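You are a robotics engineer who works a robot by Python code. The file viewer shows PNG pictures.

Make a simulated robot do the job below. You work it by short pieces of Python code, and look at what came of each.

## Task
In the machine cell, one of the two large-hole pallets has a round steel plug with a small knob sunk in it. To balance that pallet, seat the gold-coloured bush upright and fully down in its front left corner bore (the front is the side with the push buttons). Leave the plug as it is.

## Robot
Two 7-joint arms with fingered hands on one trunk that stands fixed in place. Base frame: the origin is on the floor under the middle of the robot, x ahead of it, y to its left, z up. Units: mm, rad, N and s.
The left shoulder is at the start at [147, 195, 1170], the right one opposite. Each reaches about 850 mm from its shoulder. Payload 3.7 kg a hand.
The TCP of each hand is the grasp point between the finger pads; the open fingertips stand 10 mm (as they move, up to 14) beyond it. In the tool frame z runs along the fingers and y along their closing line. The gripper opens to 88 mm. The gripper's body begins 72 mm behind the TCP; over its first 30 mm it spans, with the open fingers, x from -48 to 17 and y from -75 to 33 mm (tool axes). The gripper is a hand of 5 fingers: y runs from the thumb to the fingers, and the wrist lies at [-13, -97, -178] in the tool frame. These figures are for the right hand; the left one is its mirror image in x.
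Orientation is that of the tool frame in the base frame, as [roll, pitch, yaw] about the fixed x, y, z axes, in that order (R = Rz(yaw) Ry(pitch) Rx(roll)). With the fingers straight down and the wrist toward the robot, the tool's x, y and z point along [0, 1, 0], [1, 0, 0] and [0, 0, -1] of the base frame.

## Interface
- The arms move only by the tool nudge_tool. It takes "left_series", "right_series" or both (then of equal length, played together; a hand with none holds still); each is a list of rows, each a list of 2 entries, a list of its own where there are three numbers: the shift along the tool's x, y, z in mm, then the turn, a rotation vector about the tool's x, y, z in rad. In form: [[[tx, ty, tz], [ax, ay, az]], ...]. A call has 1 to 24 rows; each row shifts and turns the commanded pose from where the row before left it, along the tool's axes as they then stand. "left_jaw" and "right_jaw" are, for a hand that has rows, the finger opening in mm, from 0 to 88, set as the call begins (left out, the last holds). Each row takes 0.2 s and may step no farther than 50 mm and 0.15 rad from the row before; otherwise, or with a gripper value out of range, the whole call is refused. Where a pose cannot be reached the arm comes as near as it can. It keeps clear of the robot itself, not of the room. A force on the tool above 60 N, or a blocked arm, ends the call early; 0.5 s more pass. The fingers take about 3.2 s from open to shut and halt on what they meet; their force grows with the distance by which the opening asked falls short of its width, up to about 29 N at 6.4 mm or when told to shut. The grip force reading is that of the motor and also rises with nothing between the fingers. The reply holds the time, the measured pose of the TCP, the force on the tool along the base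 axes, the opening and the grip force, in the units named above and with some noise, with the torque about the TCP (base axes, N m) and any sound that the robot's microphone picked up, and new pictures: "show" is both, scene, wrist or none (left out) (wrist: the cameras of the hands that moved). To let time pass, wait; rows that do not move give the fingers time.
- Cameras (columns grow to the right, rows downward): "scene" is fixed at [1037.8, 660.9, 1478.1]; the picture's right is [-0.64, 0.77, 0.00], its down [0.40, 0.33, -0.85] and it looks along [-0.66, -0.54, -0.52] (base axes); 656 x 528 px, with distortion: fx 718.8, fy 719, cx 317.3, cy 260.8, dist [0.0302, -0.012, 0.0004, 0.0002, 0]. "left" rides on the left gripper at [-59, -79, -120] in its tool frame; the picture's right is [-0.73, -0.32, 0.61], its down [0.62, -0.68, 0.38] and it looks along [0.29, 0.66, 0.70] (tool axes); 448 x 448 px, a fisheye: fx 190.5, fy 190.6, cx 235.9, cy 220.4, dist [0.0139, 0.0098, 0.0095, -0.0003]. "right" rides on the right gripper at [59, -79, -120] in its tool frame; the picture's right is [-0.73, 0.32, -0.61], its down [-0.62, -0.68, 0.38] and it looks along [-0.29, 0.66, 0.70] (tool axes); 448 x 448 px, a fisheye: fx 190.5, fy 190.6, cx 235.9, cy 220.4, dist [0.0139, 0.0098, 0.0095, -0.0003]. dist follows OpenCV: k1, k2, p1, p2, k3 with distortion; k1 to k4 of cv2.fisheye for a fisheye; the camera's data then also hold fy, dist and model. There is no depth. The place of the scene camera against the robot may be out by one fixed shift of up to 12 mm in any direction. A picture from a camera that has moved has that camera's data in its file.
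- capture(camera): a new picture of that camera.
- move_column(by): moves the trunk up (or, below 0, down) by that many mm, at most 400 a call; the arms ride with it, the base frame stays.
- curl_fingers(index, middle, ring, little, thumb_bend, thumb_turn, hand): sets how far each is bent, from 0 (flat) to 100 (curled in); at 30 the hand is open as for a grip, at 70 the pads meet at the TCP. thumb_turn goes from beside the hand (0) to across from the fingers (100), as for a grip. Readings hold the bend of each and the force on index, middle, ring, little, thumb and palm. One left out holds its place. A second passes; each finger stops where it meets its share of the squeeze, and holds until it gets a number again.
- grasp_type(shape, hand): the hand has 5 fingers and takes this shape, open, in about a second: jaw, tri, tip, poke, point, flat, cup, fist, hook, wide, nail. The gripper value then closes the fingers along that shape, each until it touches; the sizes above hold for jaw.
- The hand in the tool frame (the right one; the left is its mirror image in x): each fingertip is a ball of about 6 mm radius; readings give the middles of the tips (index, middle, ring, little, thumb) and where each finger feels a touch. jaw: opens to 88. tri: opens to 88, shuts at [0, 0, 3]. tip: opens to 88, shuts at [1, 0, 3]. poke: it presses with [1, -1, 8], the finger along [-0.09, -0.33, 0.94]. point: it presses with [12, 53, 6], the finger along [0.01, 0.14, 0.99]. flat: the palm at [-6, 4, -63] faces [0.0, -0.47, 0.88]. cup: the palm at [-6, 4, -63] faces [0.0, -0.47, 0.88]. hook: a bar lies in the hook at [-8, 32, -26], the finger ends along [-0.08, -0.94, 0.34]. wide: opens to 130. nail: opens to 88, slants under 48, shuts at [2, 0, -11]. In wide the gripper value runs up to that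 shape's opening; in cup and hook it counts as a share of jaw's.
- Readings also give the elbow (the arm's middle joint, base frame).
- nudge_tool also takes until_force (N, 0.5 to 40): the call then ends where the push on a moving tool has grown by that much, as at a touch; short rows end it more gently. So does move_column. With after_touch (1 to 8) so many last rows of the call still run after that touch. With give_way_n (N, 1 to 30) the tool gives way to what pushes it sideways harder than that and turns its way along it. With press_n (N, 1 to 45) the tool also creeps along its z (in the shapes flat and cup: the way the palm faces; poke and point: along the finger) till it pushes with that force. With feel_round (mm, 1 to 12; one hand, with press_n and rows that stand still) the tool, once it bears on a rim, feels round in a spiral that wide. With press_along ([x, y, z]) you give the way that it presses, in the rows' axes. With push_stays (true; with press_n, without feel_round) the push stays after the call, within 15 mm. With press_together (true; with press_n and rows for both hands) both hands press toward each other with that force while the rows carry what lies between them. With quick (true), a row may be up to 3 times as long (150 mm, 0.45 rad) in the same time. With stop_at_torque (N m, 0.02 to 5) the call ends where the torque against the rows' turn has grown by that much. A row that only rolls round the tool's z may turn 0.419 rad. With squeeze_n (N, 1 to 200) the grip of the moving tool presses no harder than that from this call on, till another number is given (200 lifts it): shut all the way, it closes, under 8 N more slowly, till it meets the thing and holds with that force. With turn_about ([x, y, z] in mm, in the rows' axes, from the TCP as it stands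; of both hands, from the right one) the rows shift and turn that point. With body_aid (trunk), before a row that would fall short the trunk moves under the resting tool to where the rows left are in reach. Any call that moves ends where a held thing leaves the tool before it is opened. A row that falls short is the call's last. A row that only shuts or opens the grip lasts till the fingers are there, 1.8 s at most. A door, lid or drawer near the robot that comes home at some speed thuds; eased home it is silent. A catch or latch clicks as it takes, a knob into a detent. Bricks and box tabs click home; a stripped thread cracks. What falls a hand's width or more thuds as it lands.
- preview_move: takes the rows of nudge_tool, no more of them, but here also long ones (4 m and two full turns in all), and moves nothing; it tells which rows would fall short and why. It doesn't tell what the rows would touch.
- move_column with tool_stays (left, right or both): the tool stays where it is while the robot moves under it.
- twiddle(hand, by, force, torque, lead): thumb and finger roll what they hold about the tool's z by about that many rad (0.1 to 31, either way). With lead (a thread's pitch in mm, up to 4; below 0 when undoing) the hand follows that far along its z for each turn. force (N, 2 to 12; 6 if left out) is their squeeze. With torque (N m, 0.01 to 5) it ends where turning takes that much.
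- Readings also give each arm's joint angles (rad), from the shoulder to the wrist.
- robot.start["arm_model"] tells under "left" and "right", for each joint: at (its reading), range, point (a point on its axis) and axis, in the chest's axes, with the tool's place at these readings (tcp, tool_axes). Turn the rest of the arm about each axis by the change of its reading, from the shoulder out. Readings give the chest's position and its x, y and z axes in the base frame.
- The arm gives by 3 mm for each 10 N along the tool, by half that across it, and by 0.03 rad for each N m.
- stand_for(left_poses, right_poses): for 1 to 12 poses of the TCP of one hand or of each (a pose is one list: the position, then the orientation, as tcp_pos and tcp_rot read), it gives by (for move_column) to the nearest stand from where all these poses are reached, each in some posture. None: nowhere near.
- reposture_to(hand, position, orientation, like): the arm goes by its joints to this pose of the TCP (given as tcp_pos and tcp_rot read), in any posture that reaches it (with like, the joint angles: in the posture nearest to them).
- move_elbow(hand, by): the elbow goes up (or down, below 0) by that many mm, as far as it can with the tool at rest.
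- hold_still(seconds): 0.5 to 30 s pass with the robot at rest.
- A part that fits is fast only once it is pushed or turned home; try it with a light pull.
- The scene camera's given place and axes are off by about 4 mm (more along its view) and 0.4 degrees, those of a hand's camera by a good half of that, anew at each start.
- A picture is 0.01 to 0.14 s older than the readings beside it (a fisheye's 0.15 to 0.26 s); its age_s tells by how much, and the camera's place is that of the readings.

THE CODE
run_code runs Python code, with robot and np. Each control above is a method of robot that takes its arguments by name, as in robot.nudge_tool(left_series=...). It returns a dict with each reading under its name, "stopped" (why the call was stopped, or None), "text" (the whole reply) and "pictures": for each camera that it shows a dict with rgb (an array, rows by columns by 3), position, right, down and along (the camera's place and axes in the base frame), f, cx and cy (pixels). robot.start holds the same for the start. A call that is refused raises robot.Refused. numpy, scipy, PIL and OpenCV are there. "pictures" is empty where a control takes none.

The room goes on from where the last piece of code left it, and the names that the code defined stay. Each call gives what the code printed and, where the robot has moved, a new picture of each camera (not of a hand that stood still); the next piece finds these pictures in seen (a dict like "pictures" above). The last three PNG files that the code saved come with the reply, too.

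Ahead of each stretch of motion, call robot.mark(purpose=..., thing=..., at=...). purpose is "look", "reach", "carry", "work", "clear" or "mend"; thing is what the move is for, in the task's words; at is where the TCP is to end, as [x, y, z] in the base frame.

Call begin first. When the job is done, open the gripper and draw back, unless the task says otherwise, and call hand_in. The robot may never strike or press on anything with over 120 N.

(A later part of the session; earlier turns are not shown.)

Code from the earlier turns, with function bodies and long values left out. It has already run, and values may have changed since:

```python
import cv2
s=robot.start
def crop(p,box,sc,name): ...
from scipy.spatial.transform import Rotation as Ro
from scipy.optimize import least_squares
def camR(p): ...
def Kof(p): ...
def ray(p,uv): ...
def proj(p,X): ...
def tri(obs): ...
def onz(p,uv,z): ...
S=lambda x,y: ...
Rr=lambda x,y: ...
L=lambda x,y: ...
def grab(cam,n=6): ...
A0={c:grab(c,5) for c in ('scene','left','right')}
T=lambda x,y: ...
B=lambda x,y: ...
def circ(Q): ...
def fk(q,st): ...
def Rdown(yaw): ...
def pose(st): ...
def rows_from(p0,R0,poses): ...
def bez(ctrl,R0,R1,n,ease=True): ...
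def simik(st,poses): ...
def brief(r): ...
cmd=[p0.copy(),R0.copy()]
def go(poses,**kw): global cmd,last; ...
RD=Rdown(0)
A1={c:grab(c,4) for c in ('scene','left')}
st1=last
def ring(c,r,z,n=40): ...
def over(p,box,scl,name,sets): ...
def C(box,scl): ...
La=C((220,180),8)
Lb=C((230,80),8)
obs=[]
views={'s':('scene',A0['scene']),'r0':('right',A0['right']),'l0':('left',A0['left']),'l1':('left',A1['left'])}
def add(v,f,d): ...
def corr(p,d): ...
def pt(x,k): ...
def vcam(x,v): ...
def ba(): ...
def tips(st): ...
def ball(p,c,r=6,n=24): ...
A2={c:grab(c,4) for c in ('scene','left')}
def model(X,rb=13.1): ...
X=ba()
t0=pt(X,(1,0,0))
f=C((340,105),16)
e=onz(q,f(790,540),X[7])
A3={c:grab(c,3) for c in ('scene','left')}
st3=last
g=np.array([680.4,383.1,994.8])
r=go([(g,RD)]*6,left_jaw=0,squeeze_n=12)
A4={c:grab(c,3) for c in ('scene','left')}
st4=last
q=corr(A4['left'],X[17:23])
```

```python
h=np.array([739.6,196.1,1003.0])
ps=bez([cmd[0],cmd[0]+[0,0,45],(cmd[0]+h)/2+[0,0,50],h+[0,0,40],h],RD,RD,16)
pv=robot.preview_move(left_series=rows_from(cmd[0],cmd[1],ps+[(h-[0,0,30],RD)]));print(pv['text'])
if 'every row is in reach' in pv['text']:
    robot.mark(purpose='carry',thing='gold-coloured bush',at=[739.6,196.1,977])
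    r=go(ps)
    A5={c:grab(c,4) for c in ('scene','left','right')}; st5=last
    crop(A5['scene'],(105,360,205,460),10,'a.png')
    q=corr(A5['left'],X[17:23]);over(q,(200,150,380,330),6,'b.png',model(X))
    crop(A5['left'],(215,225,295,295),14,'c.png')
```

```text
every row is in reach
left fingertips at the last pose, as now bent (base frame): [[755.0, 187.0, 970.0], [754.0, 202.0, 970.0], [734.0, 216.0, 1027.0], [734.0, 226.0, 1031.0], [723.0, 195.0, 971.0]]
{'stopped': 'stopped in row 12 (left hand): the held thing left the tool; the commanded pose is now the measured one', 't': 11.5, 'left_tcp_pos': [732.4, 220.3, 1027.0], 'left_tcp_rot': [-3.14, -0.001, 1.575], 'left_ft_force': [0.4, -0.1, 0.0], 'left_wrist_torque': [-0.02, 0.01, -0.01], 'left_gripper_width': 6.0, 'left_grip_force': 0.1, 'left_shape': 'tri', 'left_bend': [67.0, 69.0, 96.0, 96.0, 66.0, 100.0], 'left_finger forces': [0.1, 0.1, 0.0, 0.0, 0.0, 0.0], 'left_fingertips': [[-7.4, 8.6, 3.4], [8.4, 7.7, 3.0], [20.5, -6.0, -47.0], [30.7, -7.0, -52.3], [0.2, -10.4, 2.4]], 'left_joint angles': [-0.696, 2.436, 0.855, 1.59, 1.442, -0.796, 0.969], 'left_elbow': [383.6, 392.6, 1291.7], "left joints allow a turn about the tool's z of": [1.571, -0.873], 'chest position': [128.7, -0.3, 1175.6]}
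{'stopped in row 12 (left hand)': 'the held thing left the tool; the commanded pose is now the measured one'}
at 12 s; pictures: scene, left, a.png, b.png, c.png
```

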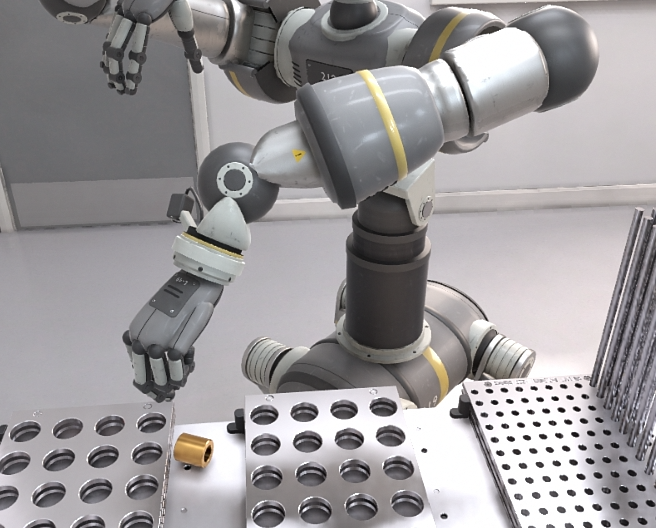

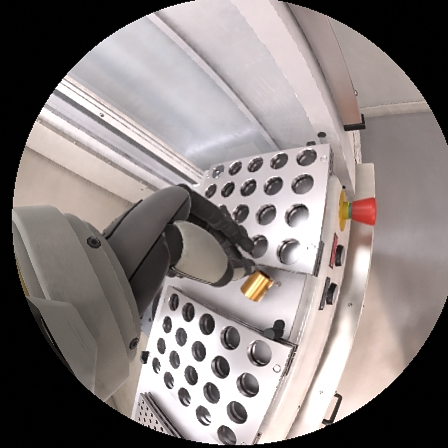

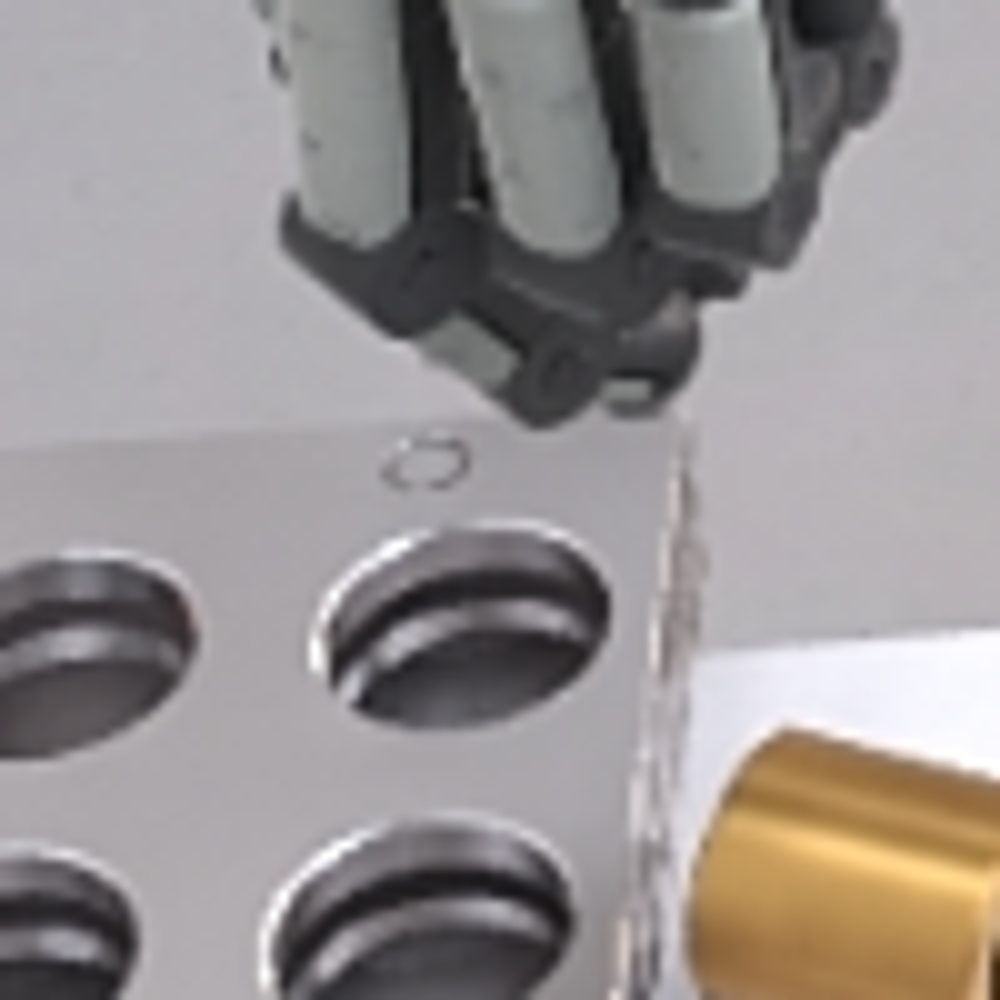

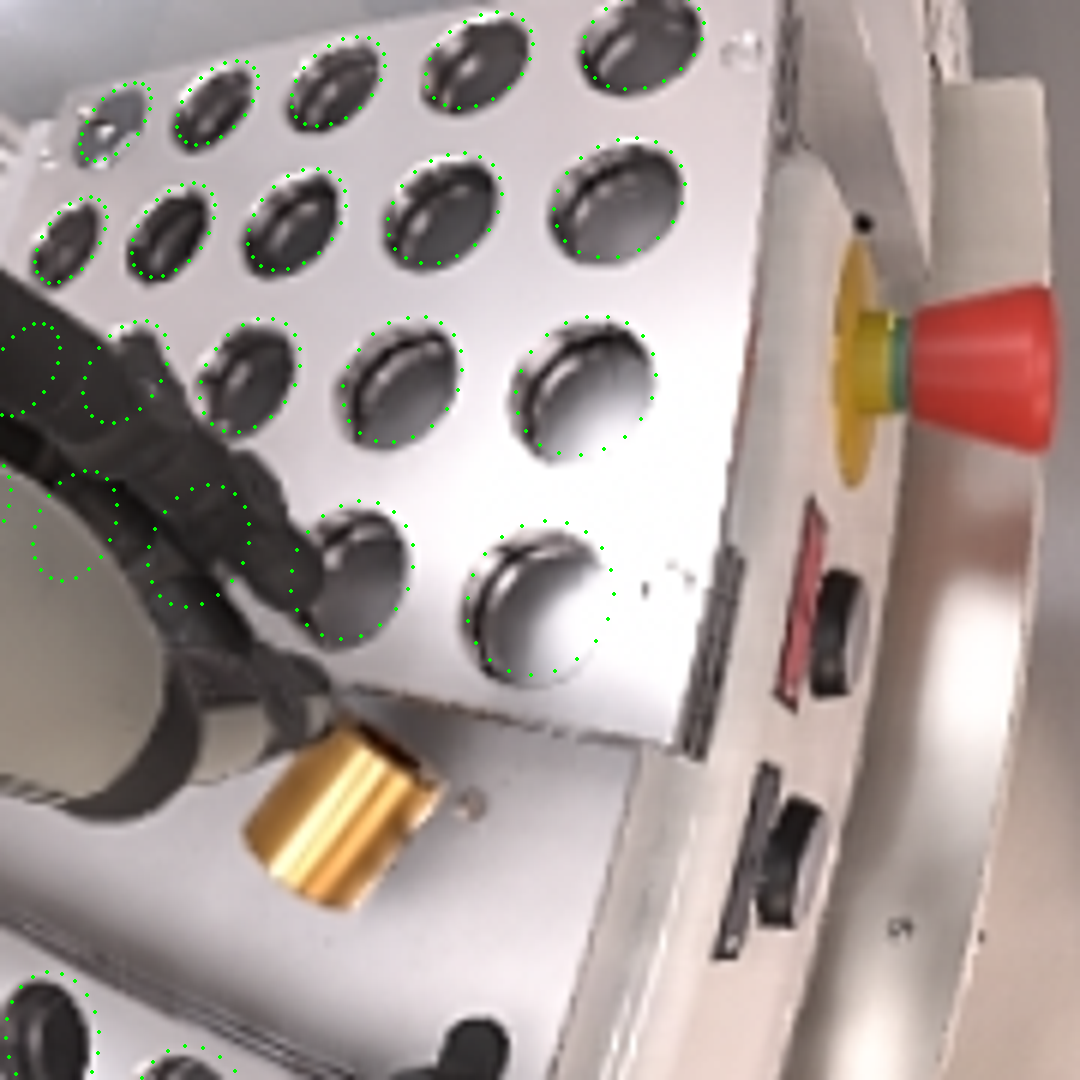

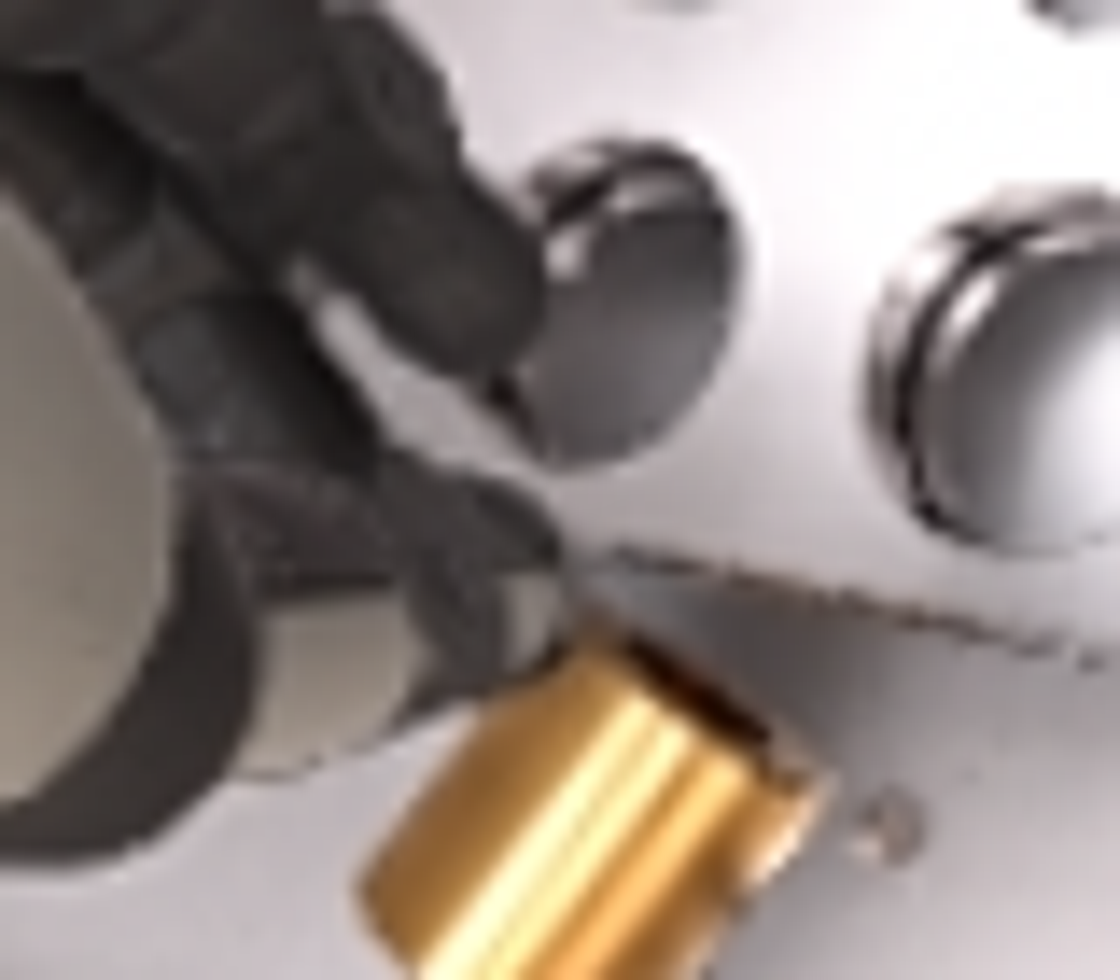

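```python
A6={c:grab(c,4) for c in ('scene','left','right')}
print(np.abs(A6['scene']['flt'][425:475,165:220]-A5['scene']['flt'][425:475,165:220]).mean())
r=robot.capture(camera='left');print(r['text'])
crop(A6['scene'],(160,420,230,480),14,'a.png')
crop(A6['left'],(230,260,290,310),16,'b.png')
crop(A0['scene'],(305,435,365,500),14,'c.png')
```

```text
0.42578787878787877
taken
at 12 s; pictures: a.png, b.png, c.png
```

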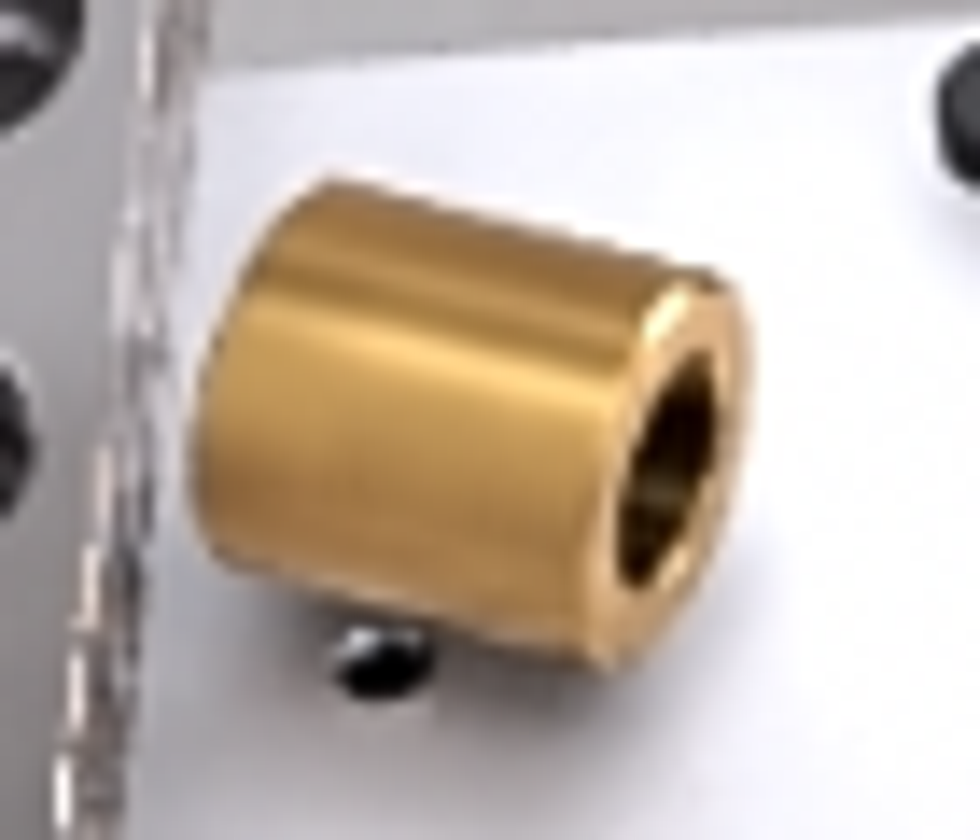

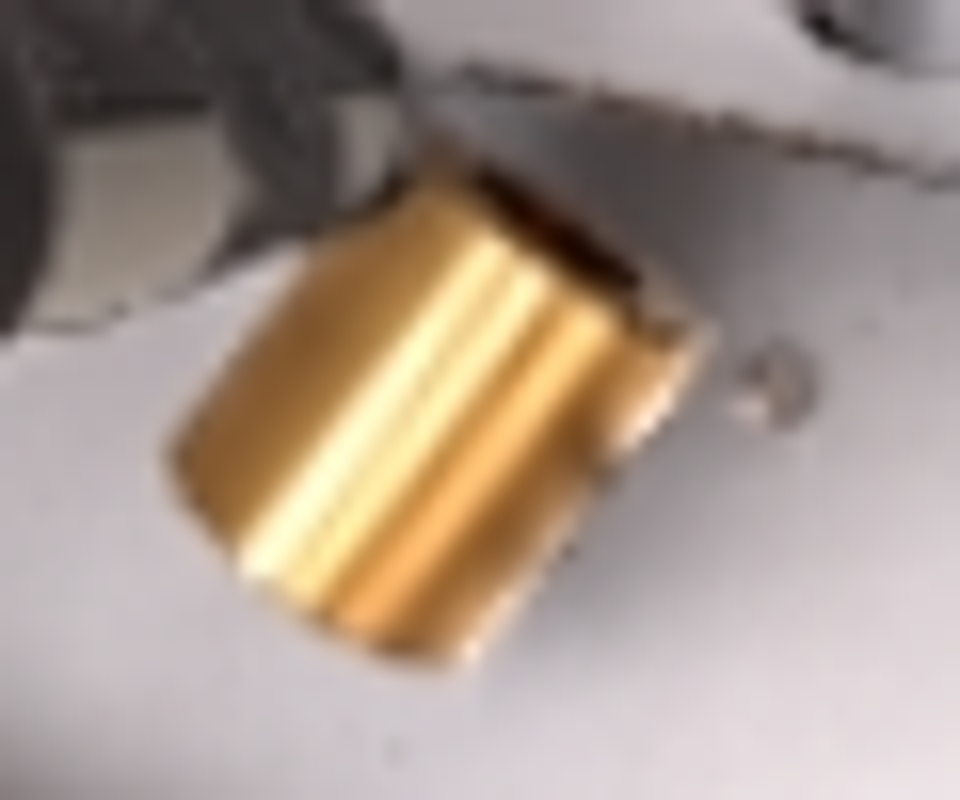

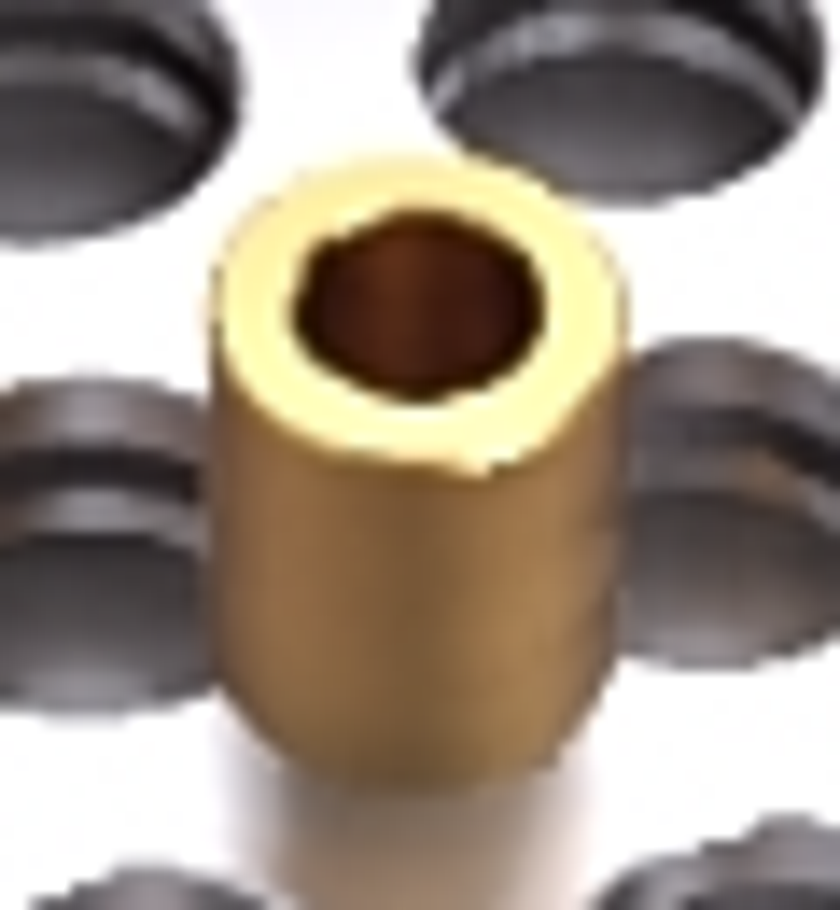

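```python
from scipy.spatial import ConvexHull
views['l6']=('left',A6['left'])
add('l6',C((200,150),6),{(1,0,0):(535,606),(1,1,0):(580,391),(1,1,1):(398,385),(1,1,2):(246,378),(1,2,0):(615,203),(1,2,1):(441,212),(1,2,2):(291,223),(1,2,3):(168,234),(1,2,4):(67,243),(1,3,1):(476,63),(1,3,3):(213,109)})
X=ba()
def cylpts(c,a,r=13.2,Lh=15.3,c0=0.6,c1=1.5,n=64):
    a=a/np.linalg.norm(a);u=np.cross(a,[1,0.01,0.02]);u/=np.linalg.norm(u);v=np.cross(a,u);t=np.linspace(0,2*np.pi,n,endpoint=False)[:,None]
    cs=np.cos(t)*u+np.sin(t)*v
    return np.vstack([c+a*Lh+(r-c0)*cs,c+a*(Lh-c0)+r*cs,c-a*(Lh-c1)+r*cs,c-a*Lh+(r-c1)*cs])
def sil(p,Pts,uv):
    H=ConvexHull(proj(p,Pts));return (uv@H.equations[:,:2].T+H.equations[:,2]).max(1)
def contour(p,box,th=30,k=8):
    im=p['flt'][box[1]:box[3],box[0]:box[2]];g=cv2.resize(im[...,0]-im[...,2],None,fx=k,fy=k,interpolation=cv2.INTER_CUBIC)
    cs,_=cv2.findContours((g>th).astype(np.uint8),cv2.RETR_EXTERNAL,cv2.CHAIN_APPROX_NONE);c=max(cs,key=len)[::6,0]
    return (c+.5)/k-.5+box[:2]
qs=vcam(X,'s');ql=vcam(X,'l6')
fa=C((160,420),14);fb=C((230,260),16);fc=C((305,435),14)
us=np.array([fa(*a) for a in [(330,172),(290,208),(245,275),(210,355),(190,450),(198,520),(222,558),(260,577),(450,628),(570,660),(605,668),(650,640),(700,570),(735,480),(752,380),(748,315),(722,275),(690,262),(520,218),(380,180)]])
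ul=np.array([fb(*a) for a in [(445,135),(560,200),(660,275),(712,325),(660,410),(540,585),(478,660),(440,670),(380,655),(300,612),(220,545),(178,495),(165,455),(200,400),(270,305)]])
u0=np.array([fc(*a) for a in [(207,305),(240,215),(320,165),(420,148),(530,175),(600,230),(630,300),(627,450),(617,670),(585,730),(520,775),(420,797),(320,775),(255,735),(215,670),(208,480)]])
def res(x):
    a=np.array([np.sin(x[3]),-np.cos(x[3]),0]);Pts=cylpts(x[:3],a,x[4],x[5],x[6],x[7])
    return np.r_[sil(qs,Pts,us),sil(ql,Pts,ul)]
o=least_squares(res,[728,240,957,.45,13.2,15.3,1,1],diff_step=None,x_scale=[1,1,1,.05,1,1,1,1]);print(o.x,np.std(o.fun));bl=o.x
def res0(x): return sil(qs,cylpts(np.array([x[0],x[1],X[7]+bl[5]+x[5]]),np.array([0,0,1.]),x[2],bl[5],x[3],x[4]),u0)
o=least_squares(res0,[680,382,13.2,1,1,0]);print(o.x,np.std(o.fun))
print('table',tri([(qs,S(450,257)),(vcam(X,'l2'),C((300,100),10)(361,655)),(vcam(X,'l1'),Lb(692,712))]))
ax=np.array([np.sin(bl[3]),-np.cos(bl[3]),0]);q=dict(qs);q['rgb']=A6['scene']['rgb']
over(q,(160,420,230,480),14,'a.png',[(cylpts(bl[:3],ax,*bl[4:]),'blue')])
over(ql,(230,260,290,310),16,'b.png',[(cylpts(bl[:3],ax,*bl[4:]),'blue')])
crop(A2['scene'],(305,435,365,500),14,'c.png')
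```

```text
rms 0.19472612152786914
[571.982 360.186 738.174 195.694   0.788   0.785  40.713 966.168 679.716 381.828 996.677] [1.527 1.57  1.57  1.559 0.002 0.002 0.089 1.647 1.554 1.581 1.64 ]
[[-3.352 -0.522 -2.09  -0.001  0.002 -0.003]
 [-0.056  0.446 -0.363 -0.008  0.008  0.001]
 [-0.26   0.086  0.191 -0.004  0.002 -0.004]]
[730.723 249.105 957.678   0.374  13.74   14.677  -0.      0.428] 0.4709112712410209
[683.716 384.879  13.305   0.098   0.      6.543] 0.10887139309409548
table (array([742.383, 250.54 , 944.598]), [array([-0., -0.]), array([ 0.1, -0.1]), array([-0. ,  0.1])])
at 12 s; pictures: a.png, b.png, c.png
```

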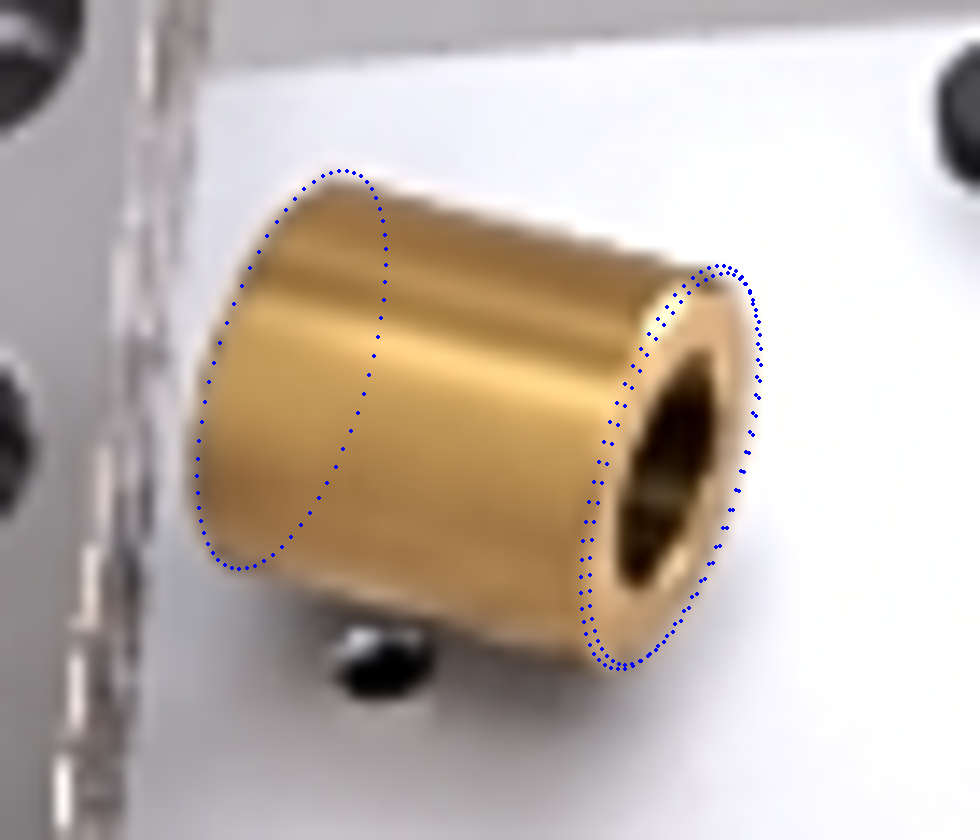

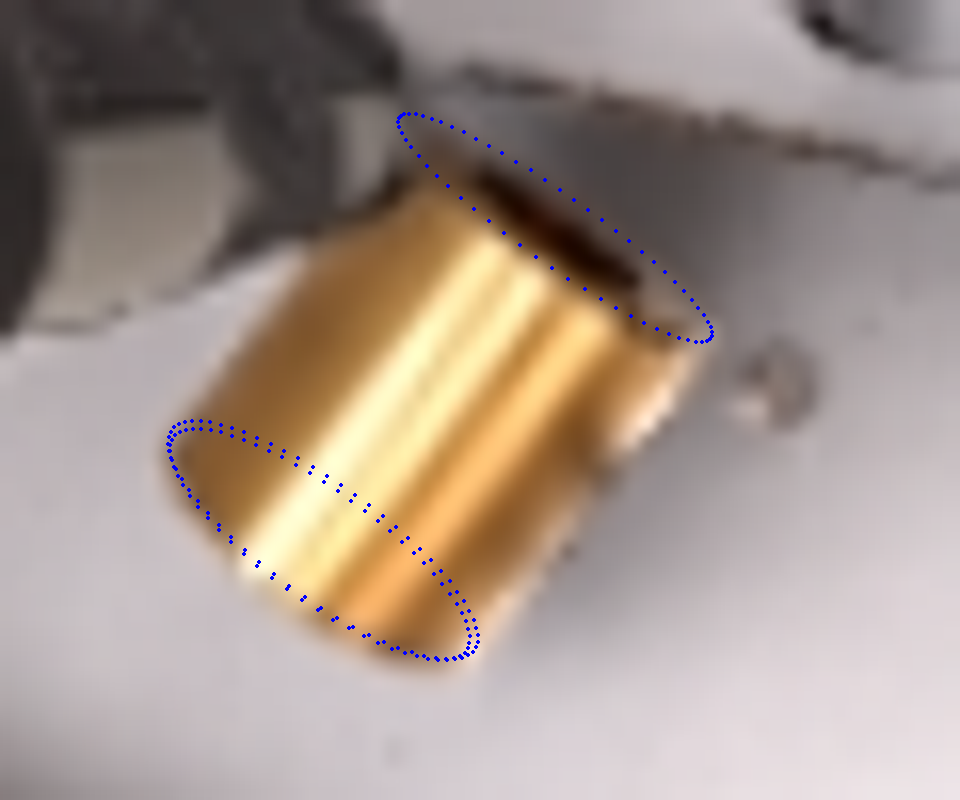

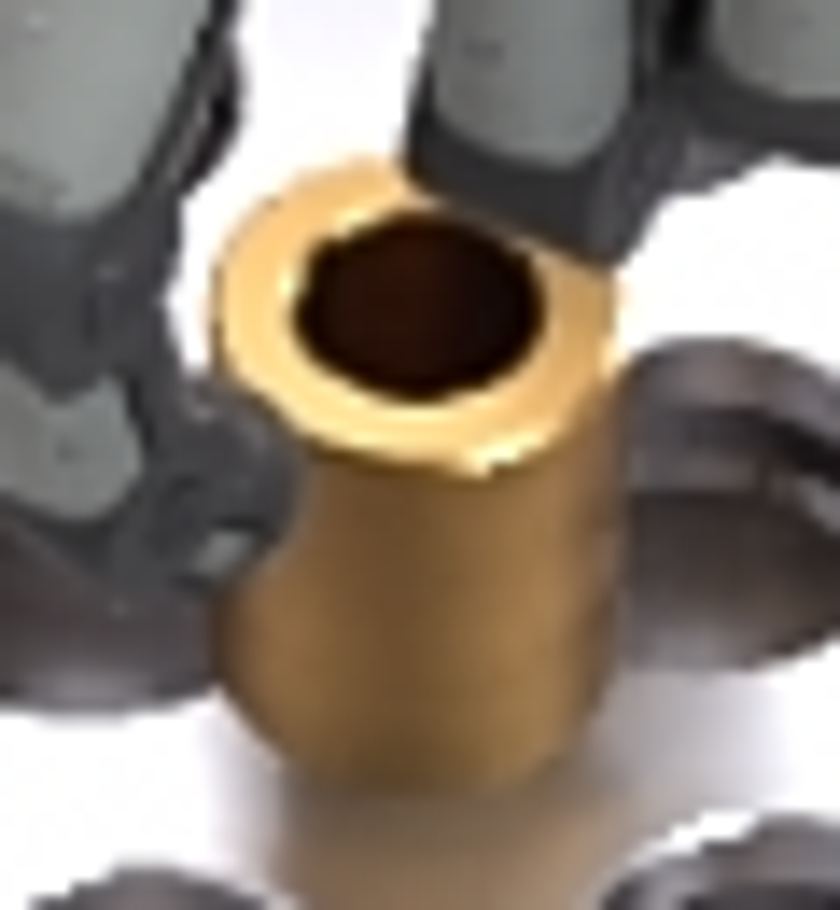

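```python
ul2=np.delete(ul,0,0)
def res(x):
    a=np.array([np.sin(x[3]),-np.cos(x[3]),0]);Pts=cylpts(x[:3],a,x[4],x[5],.8,.8)
    return np.r_[sil(qs,Pts,us),sil(ql,Pts,ul2)]
o=least_squares(res,[730,249,958,.39,13.3,15.2],x_scale=[1,1,1,.05,1,1]);print(o.x,np.std(o.fun));bl=o.x
crop(A3['left'],(150,170,290,320),7,'a.png')
crop(A1['scene'],(325,270,445,375),8,'b.png')
crop(A6['scene'],(110,310,210,410),9,'c.png')
print('estop',tri([(vcam(X,'l1'),Lb(1215,477)),(vcam(X,'l6'),C((200,150),6)(1045,368)),(vcam(X,'r0'),Rr(880,832))]))
print('clamp',tri([(qs,S(574,126)),(vcam(X,'l1'),La(950,48)),(vcam(X,'l6'),C((200,150),6)(478,1045))]))
print('edge R',onz(ql,[C((200,150),6)(*a) for a in [(350,688),(640,744),(690,750)]],X[7]))
print('edge M',onz(qs,[S(589,88),S(592,400)],X[7]))
```

```text
[730.778 248.969 957.66    0.375  13.769  15.015] 0.47941072242284016
estop (array([743.452,  74.595, 874.183]), [array([-0.3, -0.4]), array([-0.1,  0.5]), array([0. , 0.3])])
clamp (array([674.622, 248.34 , 961.482]), [array([-4.2,  2.5]), array([ 1.9, -0.4]), array([-3.2,  4.3])])
edge R [[746.475 234.036 966.168]
 [706.004 192.638 966.168]
 [700.284 186.187 966.168]]
edge M [[651.891 241.176 966.168]
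 [766.414 355.543 966.168]]
at 12 s; pictures: a.png, b.png, c.png
```

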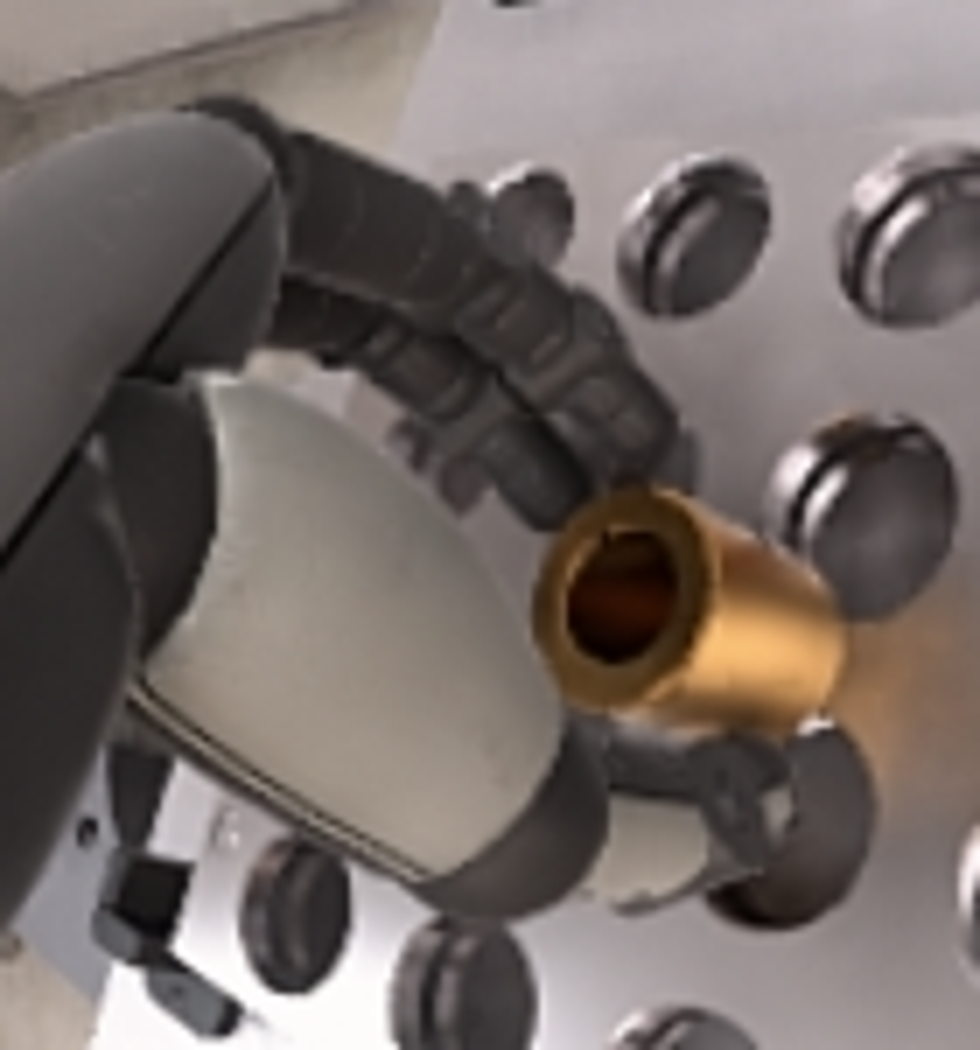

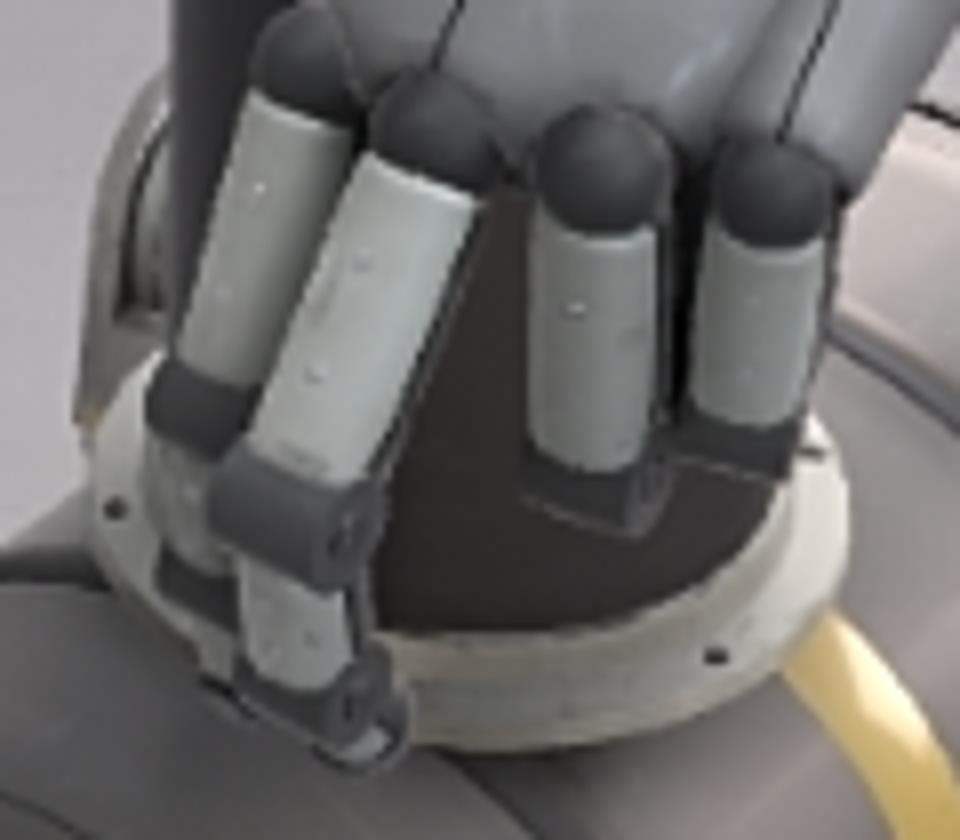

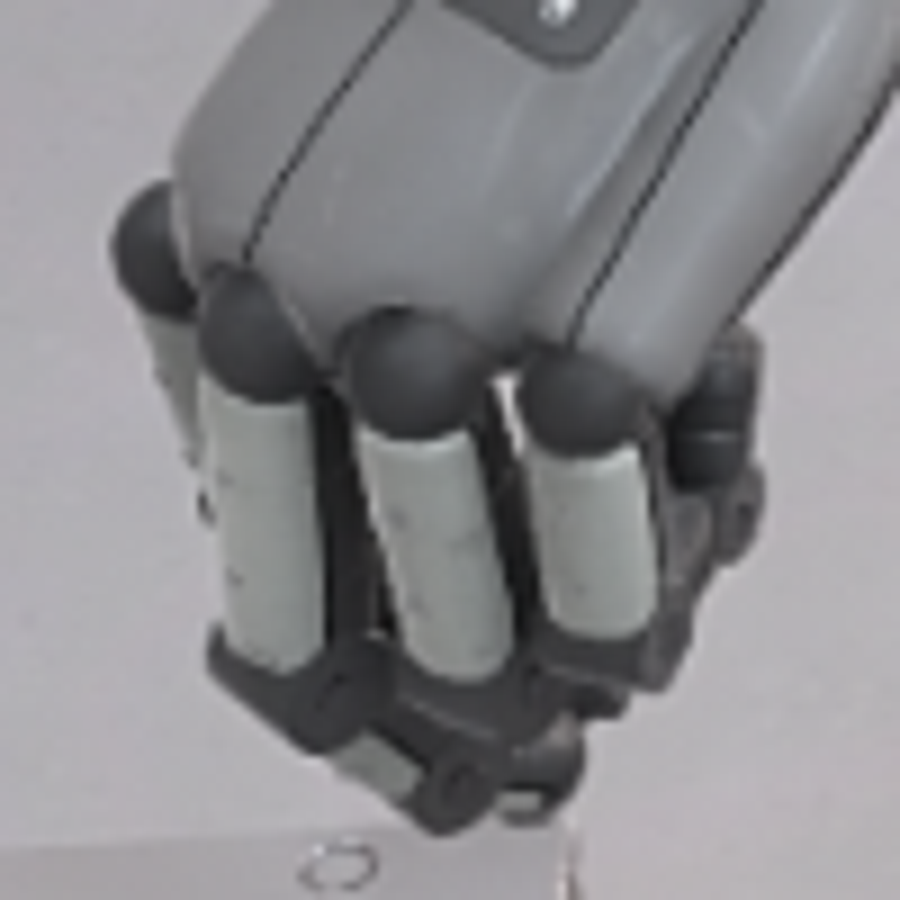

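```python
def intool(p,uv,st,xt):
    P_,R_=pose(st);o=R_.T@(p['position']-P_);d=R_.T@ray(p,uv);return (o+d*(xt-o[0])/d[0]).round(1)
f1=C((325,270),8);f6=C((110,310),9);f3=C((150,170),7)
def tri_tool(lst):
    A=np.zeros((3,3));b=np.zeros(3)
    for p,uv,st in lst:
        P_,R_=pose(st);o=R_.T@(p['position']-P_);d=R_.T@ray(p,uv);M=np.eye(3)-np.outer(d,d);A+=M;b+=M@o
    return np.linalg.solve(A,b).round(1)
for n,a,b in [('idx MCP',(305,65),(172,250)),('mid MCP',(437,132),(268,335)),('ring MCP',(603,172),(412,373)),('lit MCP',(773,193),(582,400))]:
    print(n,tri_tool([(qs,f1(*a),st1),(qs,f6(*b),st5)]))
print('57: mid PIP',intool(qs,f1(350,535),st1,14),'DIP',intool(qs,f1(350,705),st1,13),'tip end',intool(qs,f1(370,770),st1,7),'ring PIP',intool(qs,f1(648,490),st1,28),'lit',intool(qs,f1(795,440),st1,41))
print('6: mid PIP',intool(qs,f6(335,690),st5,14),'DIP',intool(qs,f6(456,785),st5,14))
f4=C((280,400),8)
print('39: mid PIP',intool(qs,f4(280,630),st3,14),'DIP',intool(qs,f4(310,735),st3,13))
print('18: mid PIP',intool(qs,f4(322,608),st4,14),'DIP',intool(qs,f4(378,685),st4,13))
q3=corr(A3['left'],X[17:23])
for n,a,xt in [('idx mcp top',(215,100),-10),('idx pip back',(470,190),-14),('idx dip back',(595,295),-13),('idx tip',(665,470),-9),('th tip',(795,790),-1),('th ip back',(765,870),-6),('th mcp back',(635,912),-6),('th ball',(500,915),-3),('th base',(370,440),-10)]:
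    print(n,intool(q3,f3(*a),st3,xt))
print('cam',tri_tool([(qs,(393,148),st1),(qs,(181,208),st5),(qs,(342,272),st3),(qs,(535,60),s)]))
```

```text
idx MCP [-10.1  24.6 -62.8]
mid MCP [  9.   28.  -64.1]
ring MCP [ 26.7  24.8 -65.8]
lit MCP [ 41.8  17.  -65.7]
57: mid PIP [ 14.   47.1 -26.2] DIP [13.  44.1 -1.6] tip end [ 7.  30.7 18.9] ring PIP [ 28.   12.5 -18.7] lit [ 41.    5.7 -27.5]
6: mid PIP [ 14.   30.2 -24.4] DIP [14.  18.  -3.4]
39: mid PIP [ 14.   42.8 -25.9] DIP [13.  36.6 -4. ]
18: mid PIP [ 14.   37.2 -21.7] DIP [13.  26.3  0.1]
idx mcp top [-10.   31.9 -63. ]
idx pip back [-14.   40.7 -25.5]
idx dip back [-13.   37.5  -1.3]
idx tip [-9.  12.2  3.9]
th tip [ -1.  -26.4  16.8]
th ip back [ -6.  -42.1  -9.6]
th mcp back [ -6.  -48.  -33.8]
th ball [ -3.  -47.6 -46.3]
th base [-10.   -9.7 -53.2]
cam [ -65.2  -93.1 -126.3]
at 12 s; pictures: none, as the robot has not moved
```

```python
rot=lambda v,a:Ro.from_rotvec(np.array(v,float)/np.linalg.norm(v)*a).as_matrix()
phi=bl[3];av=np.array([np.sin(phi),-np.cos(phi),0]);wv=np.array([np.cos(phi),np.sin(phi),0]);bc=bl[:3].copy();ZT=944.6;ZP=X[7]
def handmodel(op):
    d=(op-39)/2
    ch={'idx':[(-10,25,-63,9),(-8.5,40+.55*d,-25,8),(-7.5,34+d,-4,7),(-7.5,25+d,3,6.5),(-7.5,22+d,6,5)],
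        'mid':[(9,28,-64,9),(8,43+.55*d,-25,8),(7,35+d,-4,7),(7,25+d,3.3,6.5),(7,22+d,6,5)],
        'thumb':[(-3,-35,-55,15),(0,-42+.6*d,-33,8),(0,-34+d,-9,7),(0,-25+d,2,6.5),(0,-22+d,5,5.5)],
        'ring':[(27,25,-66,9),(23,13,-19,8),(21,-6,-30,7),(21,-6,-50,6)],
        'lit':[(35,-30,-110,14),(42,17,-66,9),(36,6,-27,8),(30,-10,-38,7)],
        'cam':[(-65,-93,-126,28),(-20,-80,-140,15)],'wrist':[(13,-55,-122,45),(13,-97,-178,55)]}
    return {k:np.vstack([np.linspace(a,b,6) for a,b in zip(v[:-1],v[1:])]) for k,v in ch.items()}
def envd(Q):
    u=(Q[:,0]-Q[:,1])/2**.5;v=(Q[:,0]+Q[:,1])/2**.5;z=Q[:,2]
    def box(u0,u1,v0,zt):
        d=np.c_[np.maximum(u0-u,u-u1),v0-v,z-zt];return np.linalg.norm(np.maximum(d,0),axis=1)+np.minimum(d.max(1),0)
    return np.min([box(-1e3,1e3,600,ZT),box(513/2**.5,530,886/2**.5,ZP),box(125,410.8/2**.5,886/2**.5,ZP),box(285,310,635,ZP+3)+np.maximum(v-670,0)],0)
def clear(p,R,op):
    return {k:round(float((envd(m[:,:3]@R.T+p)-m[:,3]).min()),1) for k,m in handmodel(op).items()}
pc=np.array([-0.3,-0.5,2.7])
def grasp(al,ga,off=2.5):
    R=rot(av,np.radians(ga))@rot(wv,np.radians(al))@Rdown(phi);return bc+av*off-R@pc,R
for al in (15,20,25,30,35,40):
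    for ga in (0,10,18):
        c=clear(*grasp(al,ga),30);print(al,ga,{k:c[k] for k in('idx','thumb','cam')})
tg=pt(X,(1,0,0))
def place(al,yaw,ins,off=2.5):
    R=rot([0,0,1],np.radians(yaw)-phi)@rot(wv,np.radians(al-90))@Rdown(phi);return tg+[0,0,15+off-ins]-R@pc,R
for al in (20,25,30,35):
    for yaw in (25,45,65): print(al,yaw,clear(*place(al,yaw,4),19))
```

```text
15 0 {'idx': -7.2, 'thumb': 5.4, 'cam': 86.7}
15 10 {'idx': -5.7, 'thumb': 0.9, 'cam': 81.7}
15 18 {'idx': -3.8, 'thumb': -2.5, 'cam': 76.2}
20 0 {'idx': -8.0, 'thumb': 5.5, 'cam': 81.2}
20 10 {'idx': -6.5, 'thumb': 1.0, 'cam': 77.1}
20 18 {'idx': -4.2, 'thumb': -2.4, 'cam': 70.0}
25 0 {'idx': -9.0, 'thumb': 5.6, 'cam': 75.5}
25 10 {'idx': -7.3, 'thumb': 1.1, 'cam': 71.1}
25 18 {'idx': -4.7, 'thumb': -2.3, 'cam': 63.3}
30 0 {'idx': -10.0, 'thumb': 5.7, 'cam': 69.7}
30 10 {'idx': -7.7, 'thumb': 1.2, 'cam': 63.4}
30 18 {'idx': -5.4, 'thumb': -2.2, 'cam': 56.2}
35 0 {'idx': -11.0, 'thumb': 5.8, 'cam': 64.2}
35 10 {'idx': -7.9, 'thumb': 1.4, 'cam': 55.5}
35 18 {'idx': -5.9, 'thumb': -2.1, 'cam': 48.9}
40 0 {'idx': -11.7, 'thumb': 6.0, 'cam': 55.7}
40 10 {'idx': -8.0, 'thumb': 1.5, 'cam': 47.5}
40 18 {'idx': -6.1, 'thumb': -2.0, 'cam': 41.6}
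20 25 {'idx': 13.7, 'mid': -0.1, 'thumb': 6.9, 'ring': -6.8, 'lit': -4.0, 'cam': 65.8, 'wrist': -1.3}
20 45 {'idx': 13.7, 'mid': -0.1, 'thumb': 6.9, 'ring': -0.5, 'lit': -11.4, 'cam': 77.8, 'wrist': 3.3}
20 65 {'idx': 13.7, 'mid': -0.1, 'thumb': 6.9, 'ring': -1.2, 'lit': -14.8, 'cam': 101.9, 'wrist': 27.9}
25 25 {'idx': 13.4, 'mid': 0.1, 'thumb': 6.8, 'ring': -5.2, 'lit': 3.6, 'cam': 76.7, 'wrist': 9.1}
25 45 {'idx': 13.4, 'mid': 0.1, 'thumb': 6.8, 'ring': 0.8, 'lit': -3.8, 'cam': 87.4, 'wrist': 13.0}
25 65 {'idx': 13.4, 'mid': 0.1, 'thumb': 6.8, 'ring': 3.6, 'lit': -8.6, 'cam': 108.3, 'wrist': 34.3}
30 25 {'idx': 13.1, 'mid': 0.4, 'thumb': 6.6, 'ring': -2.8, 'lit': 10.2, 'cam': 86.9, 'wrist': 19.3}
30 45 {'idx': 13.1, 'mid': 0.4, 'thumb': 6.6, 'ring': 2.5, 'lit': 2.2, 'cam': 96.7, 'wrist': 22.6}
30 65 {'idx': 13.1, 'mid': 0.4, 'thumb': 6.6, 'ring': 5.1, 'lit': -3.4, 'cam': 115.1, 'wrist': 40.8}
35 25 {'idx': 12.5, 'mid': 0.6, 'thumb': 6.4, 'ring': -0.2, 'lit': 11.4, 'cam': 96.6, 'wrist': 29.1}
35 45 {'idx': 12.5, 'mid': 0.6, 'thumb': 6.4, 'ring': 4.4, 'lit': 5.8, 'cam': 105.5, 'wrist': 32.0}
35 65 {'idx': 12.5, 'mid': 0.6, 'thumb': 6.4, 'ring': 6.7, 'lit': 2.1, 'cam': 122.1, 'wrist': 47.7}
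at 12 s; pictures: none, as the robot has not moved
```

```python
def grasp2(c,ph,al,ga,off,de=0):
    a=np.array([np.sin(ph),-np.cos(ph),0]);w=np.array([np.cos(ph),np.sin(ph),0])
    R=rot([0,0,1],np.radians(de))@rot(a,np.radians(ga))@rot(w,np.radians(al))@Rdown(ph);return c+a*off-R@pc,R
for al in (0,-10,-20):
    for ga,off,de in ((5,-2,0),(5,-2,5),(5,-3.5,0)):
        print(al,ga,off,de,clear(*grasp2(bc,phi,al,ga,off,de),29))
uv2=lambda u,v,z:np.array([(u+v)/2**.5,(v-u)/2**.5,z])
print((bc[0]-bc[1])/2**.5,(bc[0]+bc[1])/2**.5)
for ph in (phi,0.6):
  for al in (30,35,40):
    print(round(ph,2),al,clear(*grasp2(uv2(322,700,bc[2]),ph,al,5,3),28))
g1=grasp2(bc,phi,-12,5,-3,2);c2=uv2(322,700,bc[2]);g2=grasp2(c2,0.6,35,5,3);pl=place(35,42,4,3)
seq=[g1,g2,(g2[0]+[0,0,35],pl[1]),pl]
ps=[];pp=cmd
for q_ in seq: ps+=bez([pp[0],q_[0]],pp[1],q_[1],6,False);pp=q_
print(robot.preview_move(left_series=rows_from(cmd[0],cmd[1],ps))['text'])
for o_ in simik(last,ps)[5::6]: print(o_[0].round(2),o_[1].round(),o_[2].round())
```

```text
0 5 -2 0 {'idx': -1.2, 'mid': 6.3, 'thumb': 3.0, 'ring': 26.6, 'lit': 19.3, 'cam': 95.9, 'wrist': 63.0}
0 5 -2 5 {'idx': 0.9, 'mid': 6.3, 'thumb': 3.0, 'ring': 25.2, 'lit': 18.4, 'cam': 94.9, 'wrist': 63.0}
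0 5 -3.5 0 {'idx': 0.2, 'mid': 6.3, 'thumb': 3.0, 'ring': 25.4, 'lit': 18.5, 'cam': 95.8, 'wrist': 63.0}
-10 5 -2 0 {'idx': 0.2, 'mid': 5.1, 'thumb': 2.5, 'ring': 21.2, 'lit': 11.6, 'cam': 103.9, 'wrist': 58.9}
-10 5 -2 5 {'idx': 2.3, 'mid': 5.1, 'thumb': 2.9, 'ring': 20.3, 'lit': 10.5, 'cam': 102.2, 'wrist': 58.8}
-10 5 -3.5 0 {'idx': 1.6, 'mid': 5.1, 'thumb': 1.1, 'ring': 20.0, 'lit': 10.7, 'cam': 103.4, 'wrist': 58.9}
-20 5 -2 0 {'idx': 1.8, 'mid': 4.0, 'thumb': -0.5, 'ring': 15.1, 'lit': 4.4, 'cam': 102.6, 'wrist': 53.5}
-20 5 -2 5 {'idx': 3.8, 'mid': 4.0, 'thumb': 2.1, 'ring': 14.7, 'lit': 3.0, 'cam': 103.8, 'wrist': 52.8}
-20 5 -3.5 0 {'idx': 3.1, 'mid': 4.0, 'thumb': -1.5, 'ring': 14.1, 'lit': 3.3, 'cam': 102.4, 'wrist': 53.8}
340.6904527027463 692.7857028655823
0.37 30 {'idx': 3.1, 'mid': 10.3, 'thumb': -3.5, 'ring': 29.8, 'lit': 33.0, 'cam': 63.1, 'wrist': 57.6}
0.37 35 {'idx': 2.7, 'mid': 11.0, 'thumb': -3.3, 'ring': 32.2, 'lit': 35.9, 'cam': 56.2, 'wrist': 52.0}
0.37 40 {'idx': 1.0, 'mid': 11.7, 'thumb': -3.1, 'ring': 34.5, 'lit': 38.7, 'cam': 47.3, 'wrist': 46.5}
0.6 30 {'idx': 3.1, 'mid': 10.3, 'thumb': 3.0, 'ring': 27.7, 'lit': 32.3, 'cam': 49.7, 'wrist': 55.9}
0.6 35 {'idx': 2.7, 'mid': 11.0, 'thumb': 3.1, 'ring': 30.2, 'lit': 35.3, 'cam': 41.6, 'wrist': 51.1}
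0.6 40 {'idx': 2.4, 'mid': 11.7, 'thumb': 3.1, 'ring': 32.6, 'lit': 38.2, 'cam': 33.8, 'wrist': 45.4}
left hand would fall short: row 11, 12, 13 (row 11: joint 1, 2 at its end (1 is at the shoulder); short by 1.0 mm and 0.052 rad; another posture of the arm reaches the last pose; with body_aid the robot looks for a place from which the rows are in reach)
left fingertips at the last pose, as now bent (base frame): [[745.0, 194.0, 985.0], [739.0, 201.0, 974.0], [699.0, 230.0, 991.0], [692.0, 237.0, 987.0], [735.0, 192.0, 980.0]]
[-0.82  2.33  0.83  1.71  0.96 -0.79  1.73] [ 381.  420. 1250.] [ 608.  254. 1123.]
[-0.89  2.85  0.7   1.29  1.32 -1.44  1.41] [ 461.  271. 1257.] [ 686.  126. 1104.]
[-1.04  2.02  1.07  1.87  0.35 -0.6   2.64] [ 315.  483. 1188.] [ 551.  313. 1087.]
[-1.12  2.18  1.12  1.87  0.28 -0.74  2.76] [ 360.  452. 1181.] [ 563.  247. 1073.]
at 12 s; pictures: scene
```

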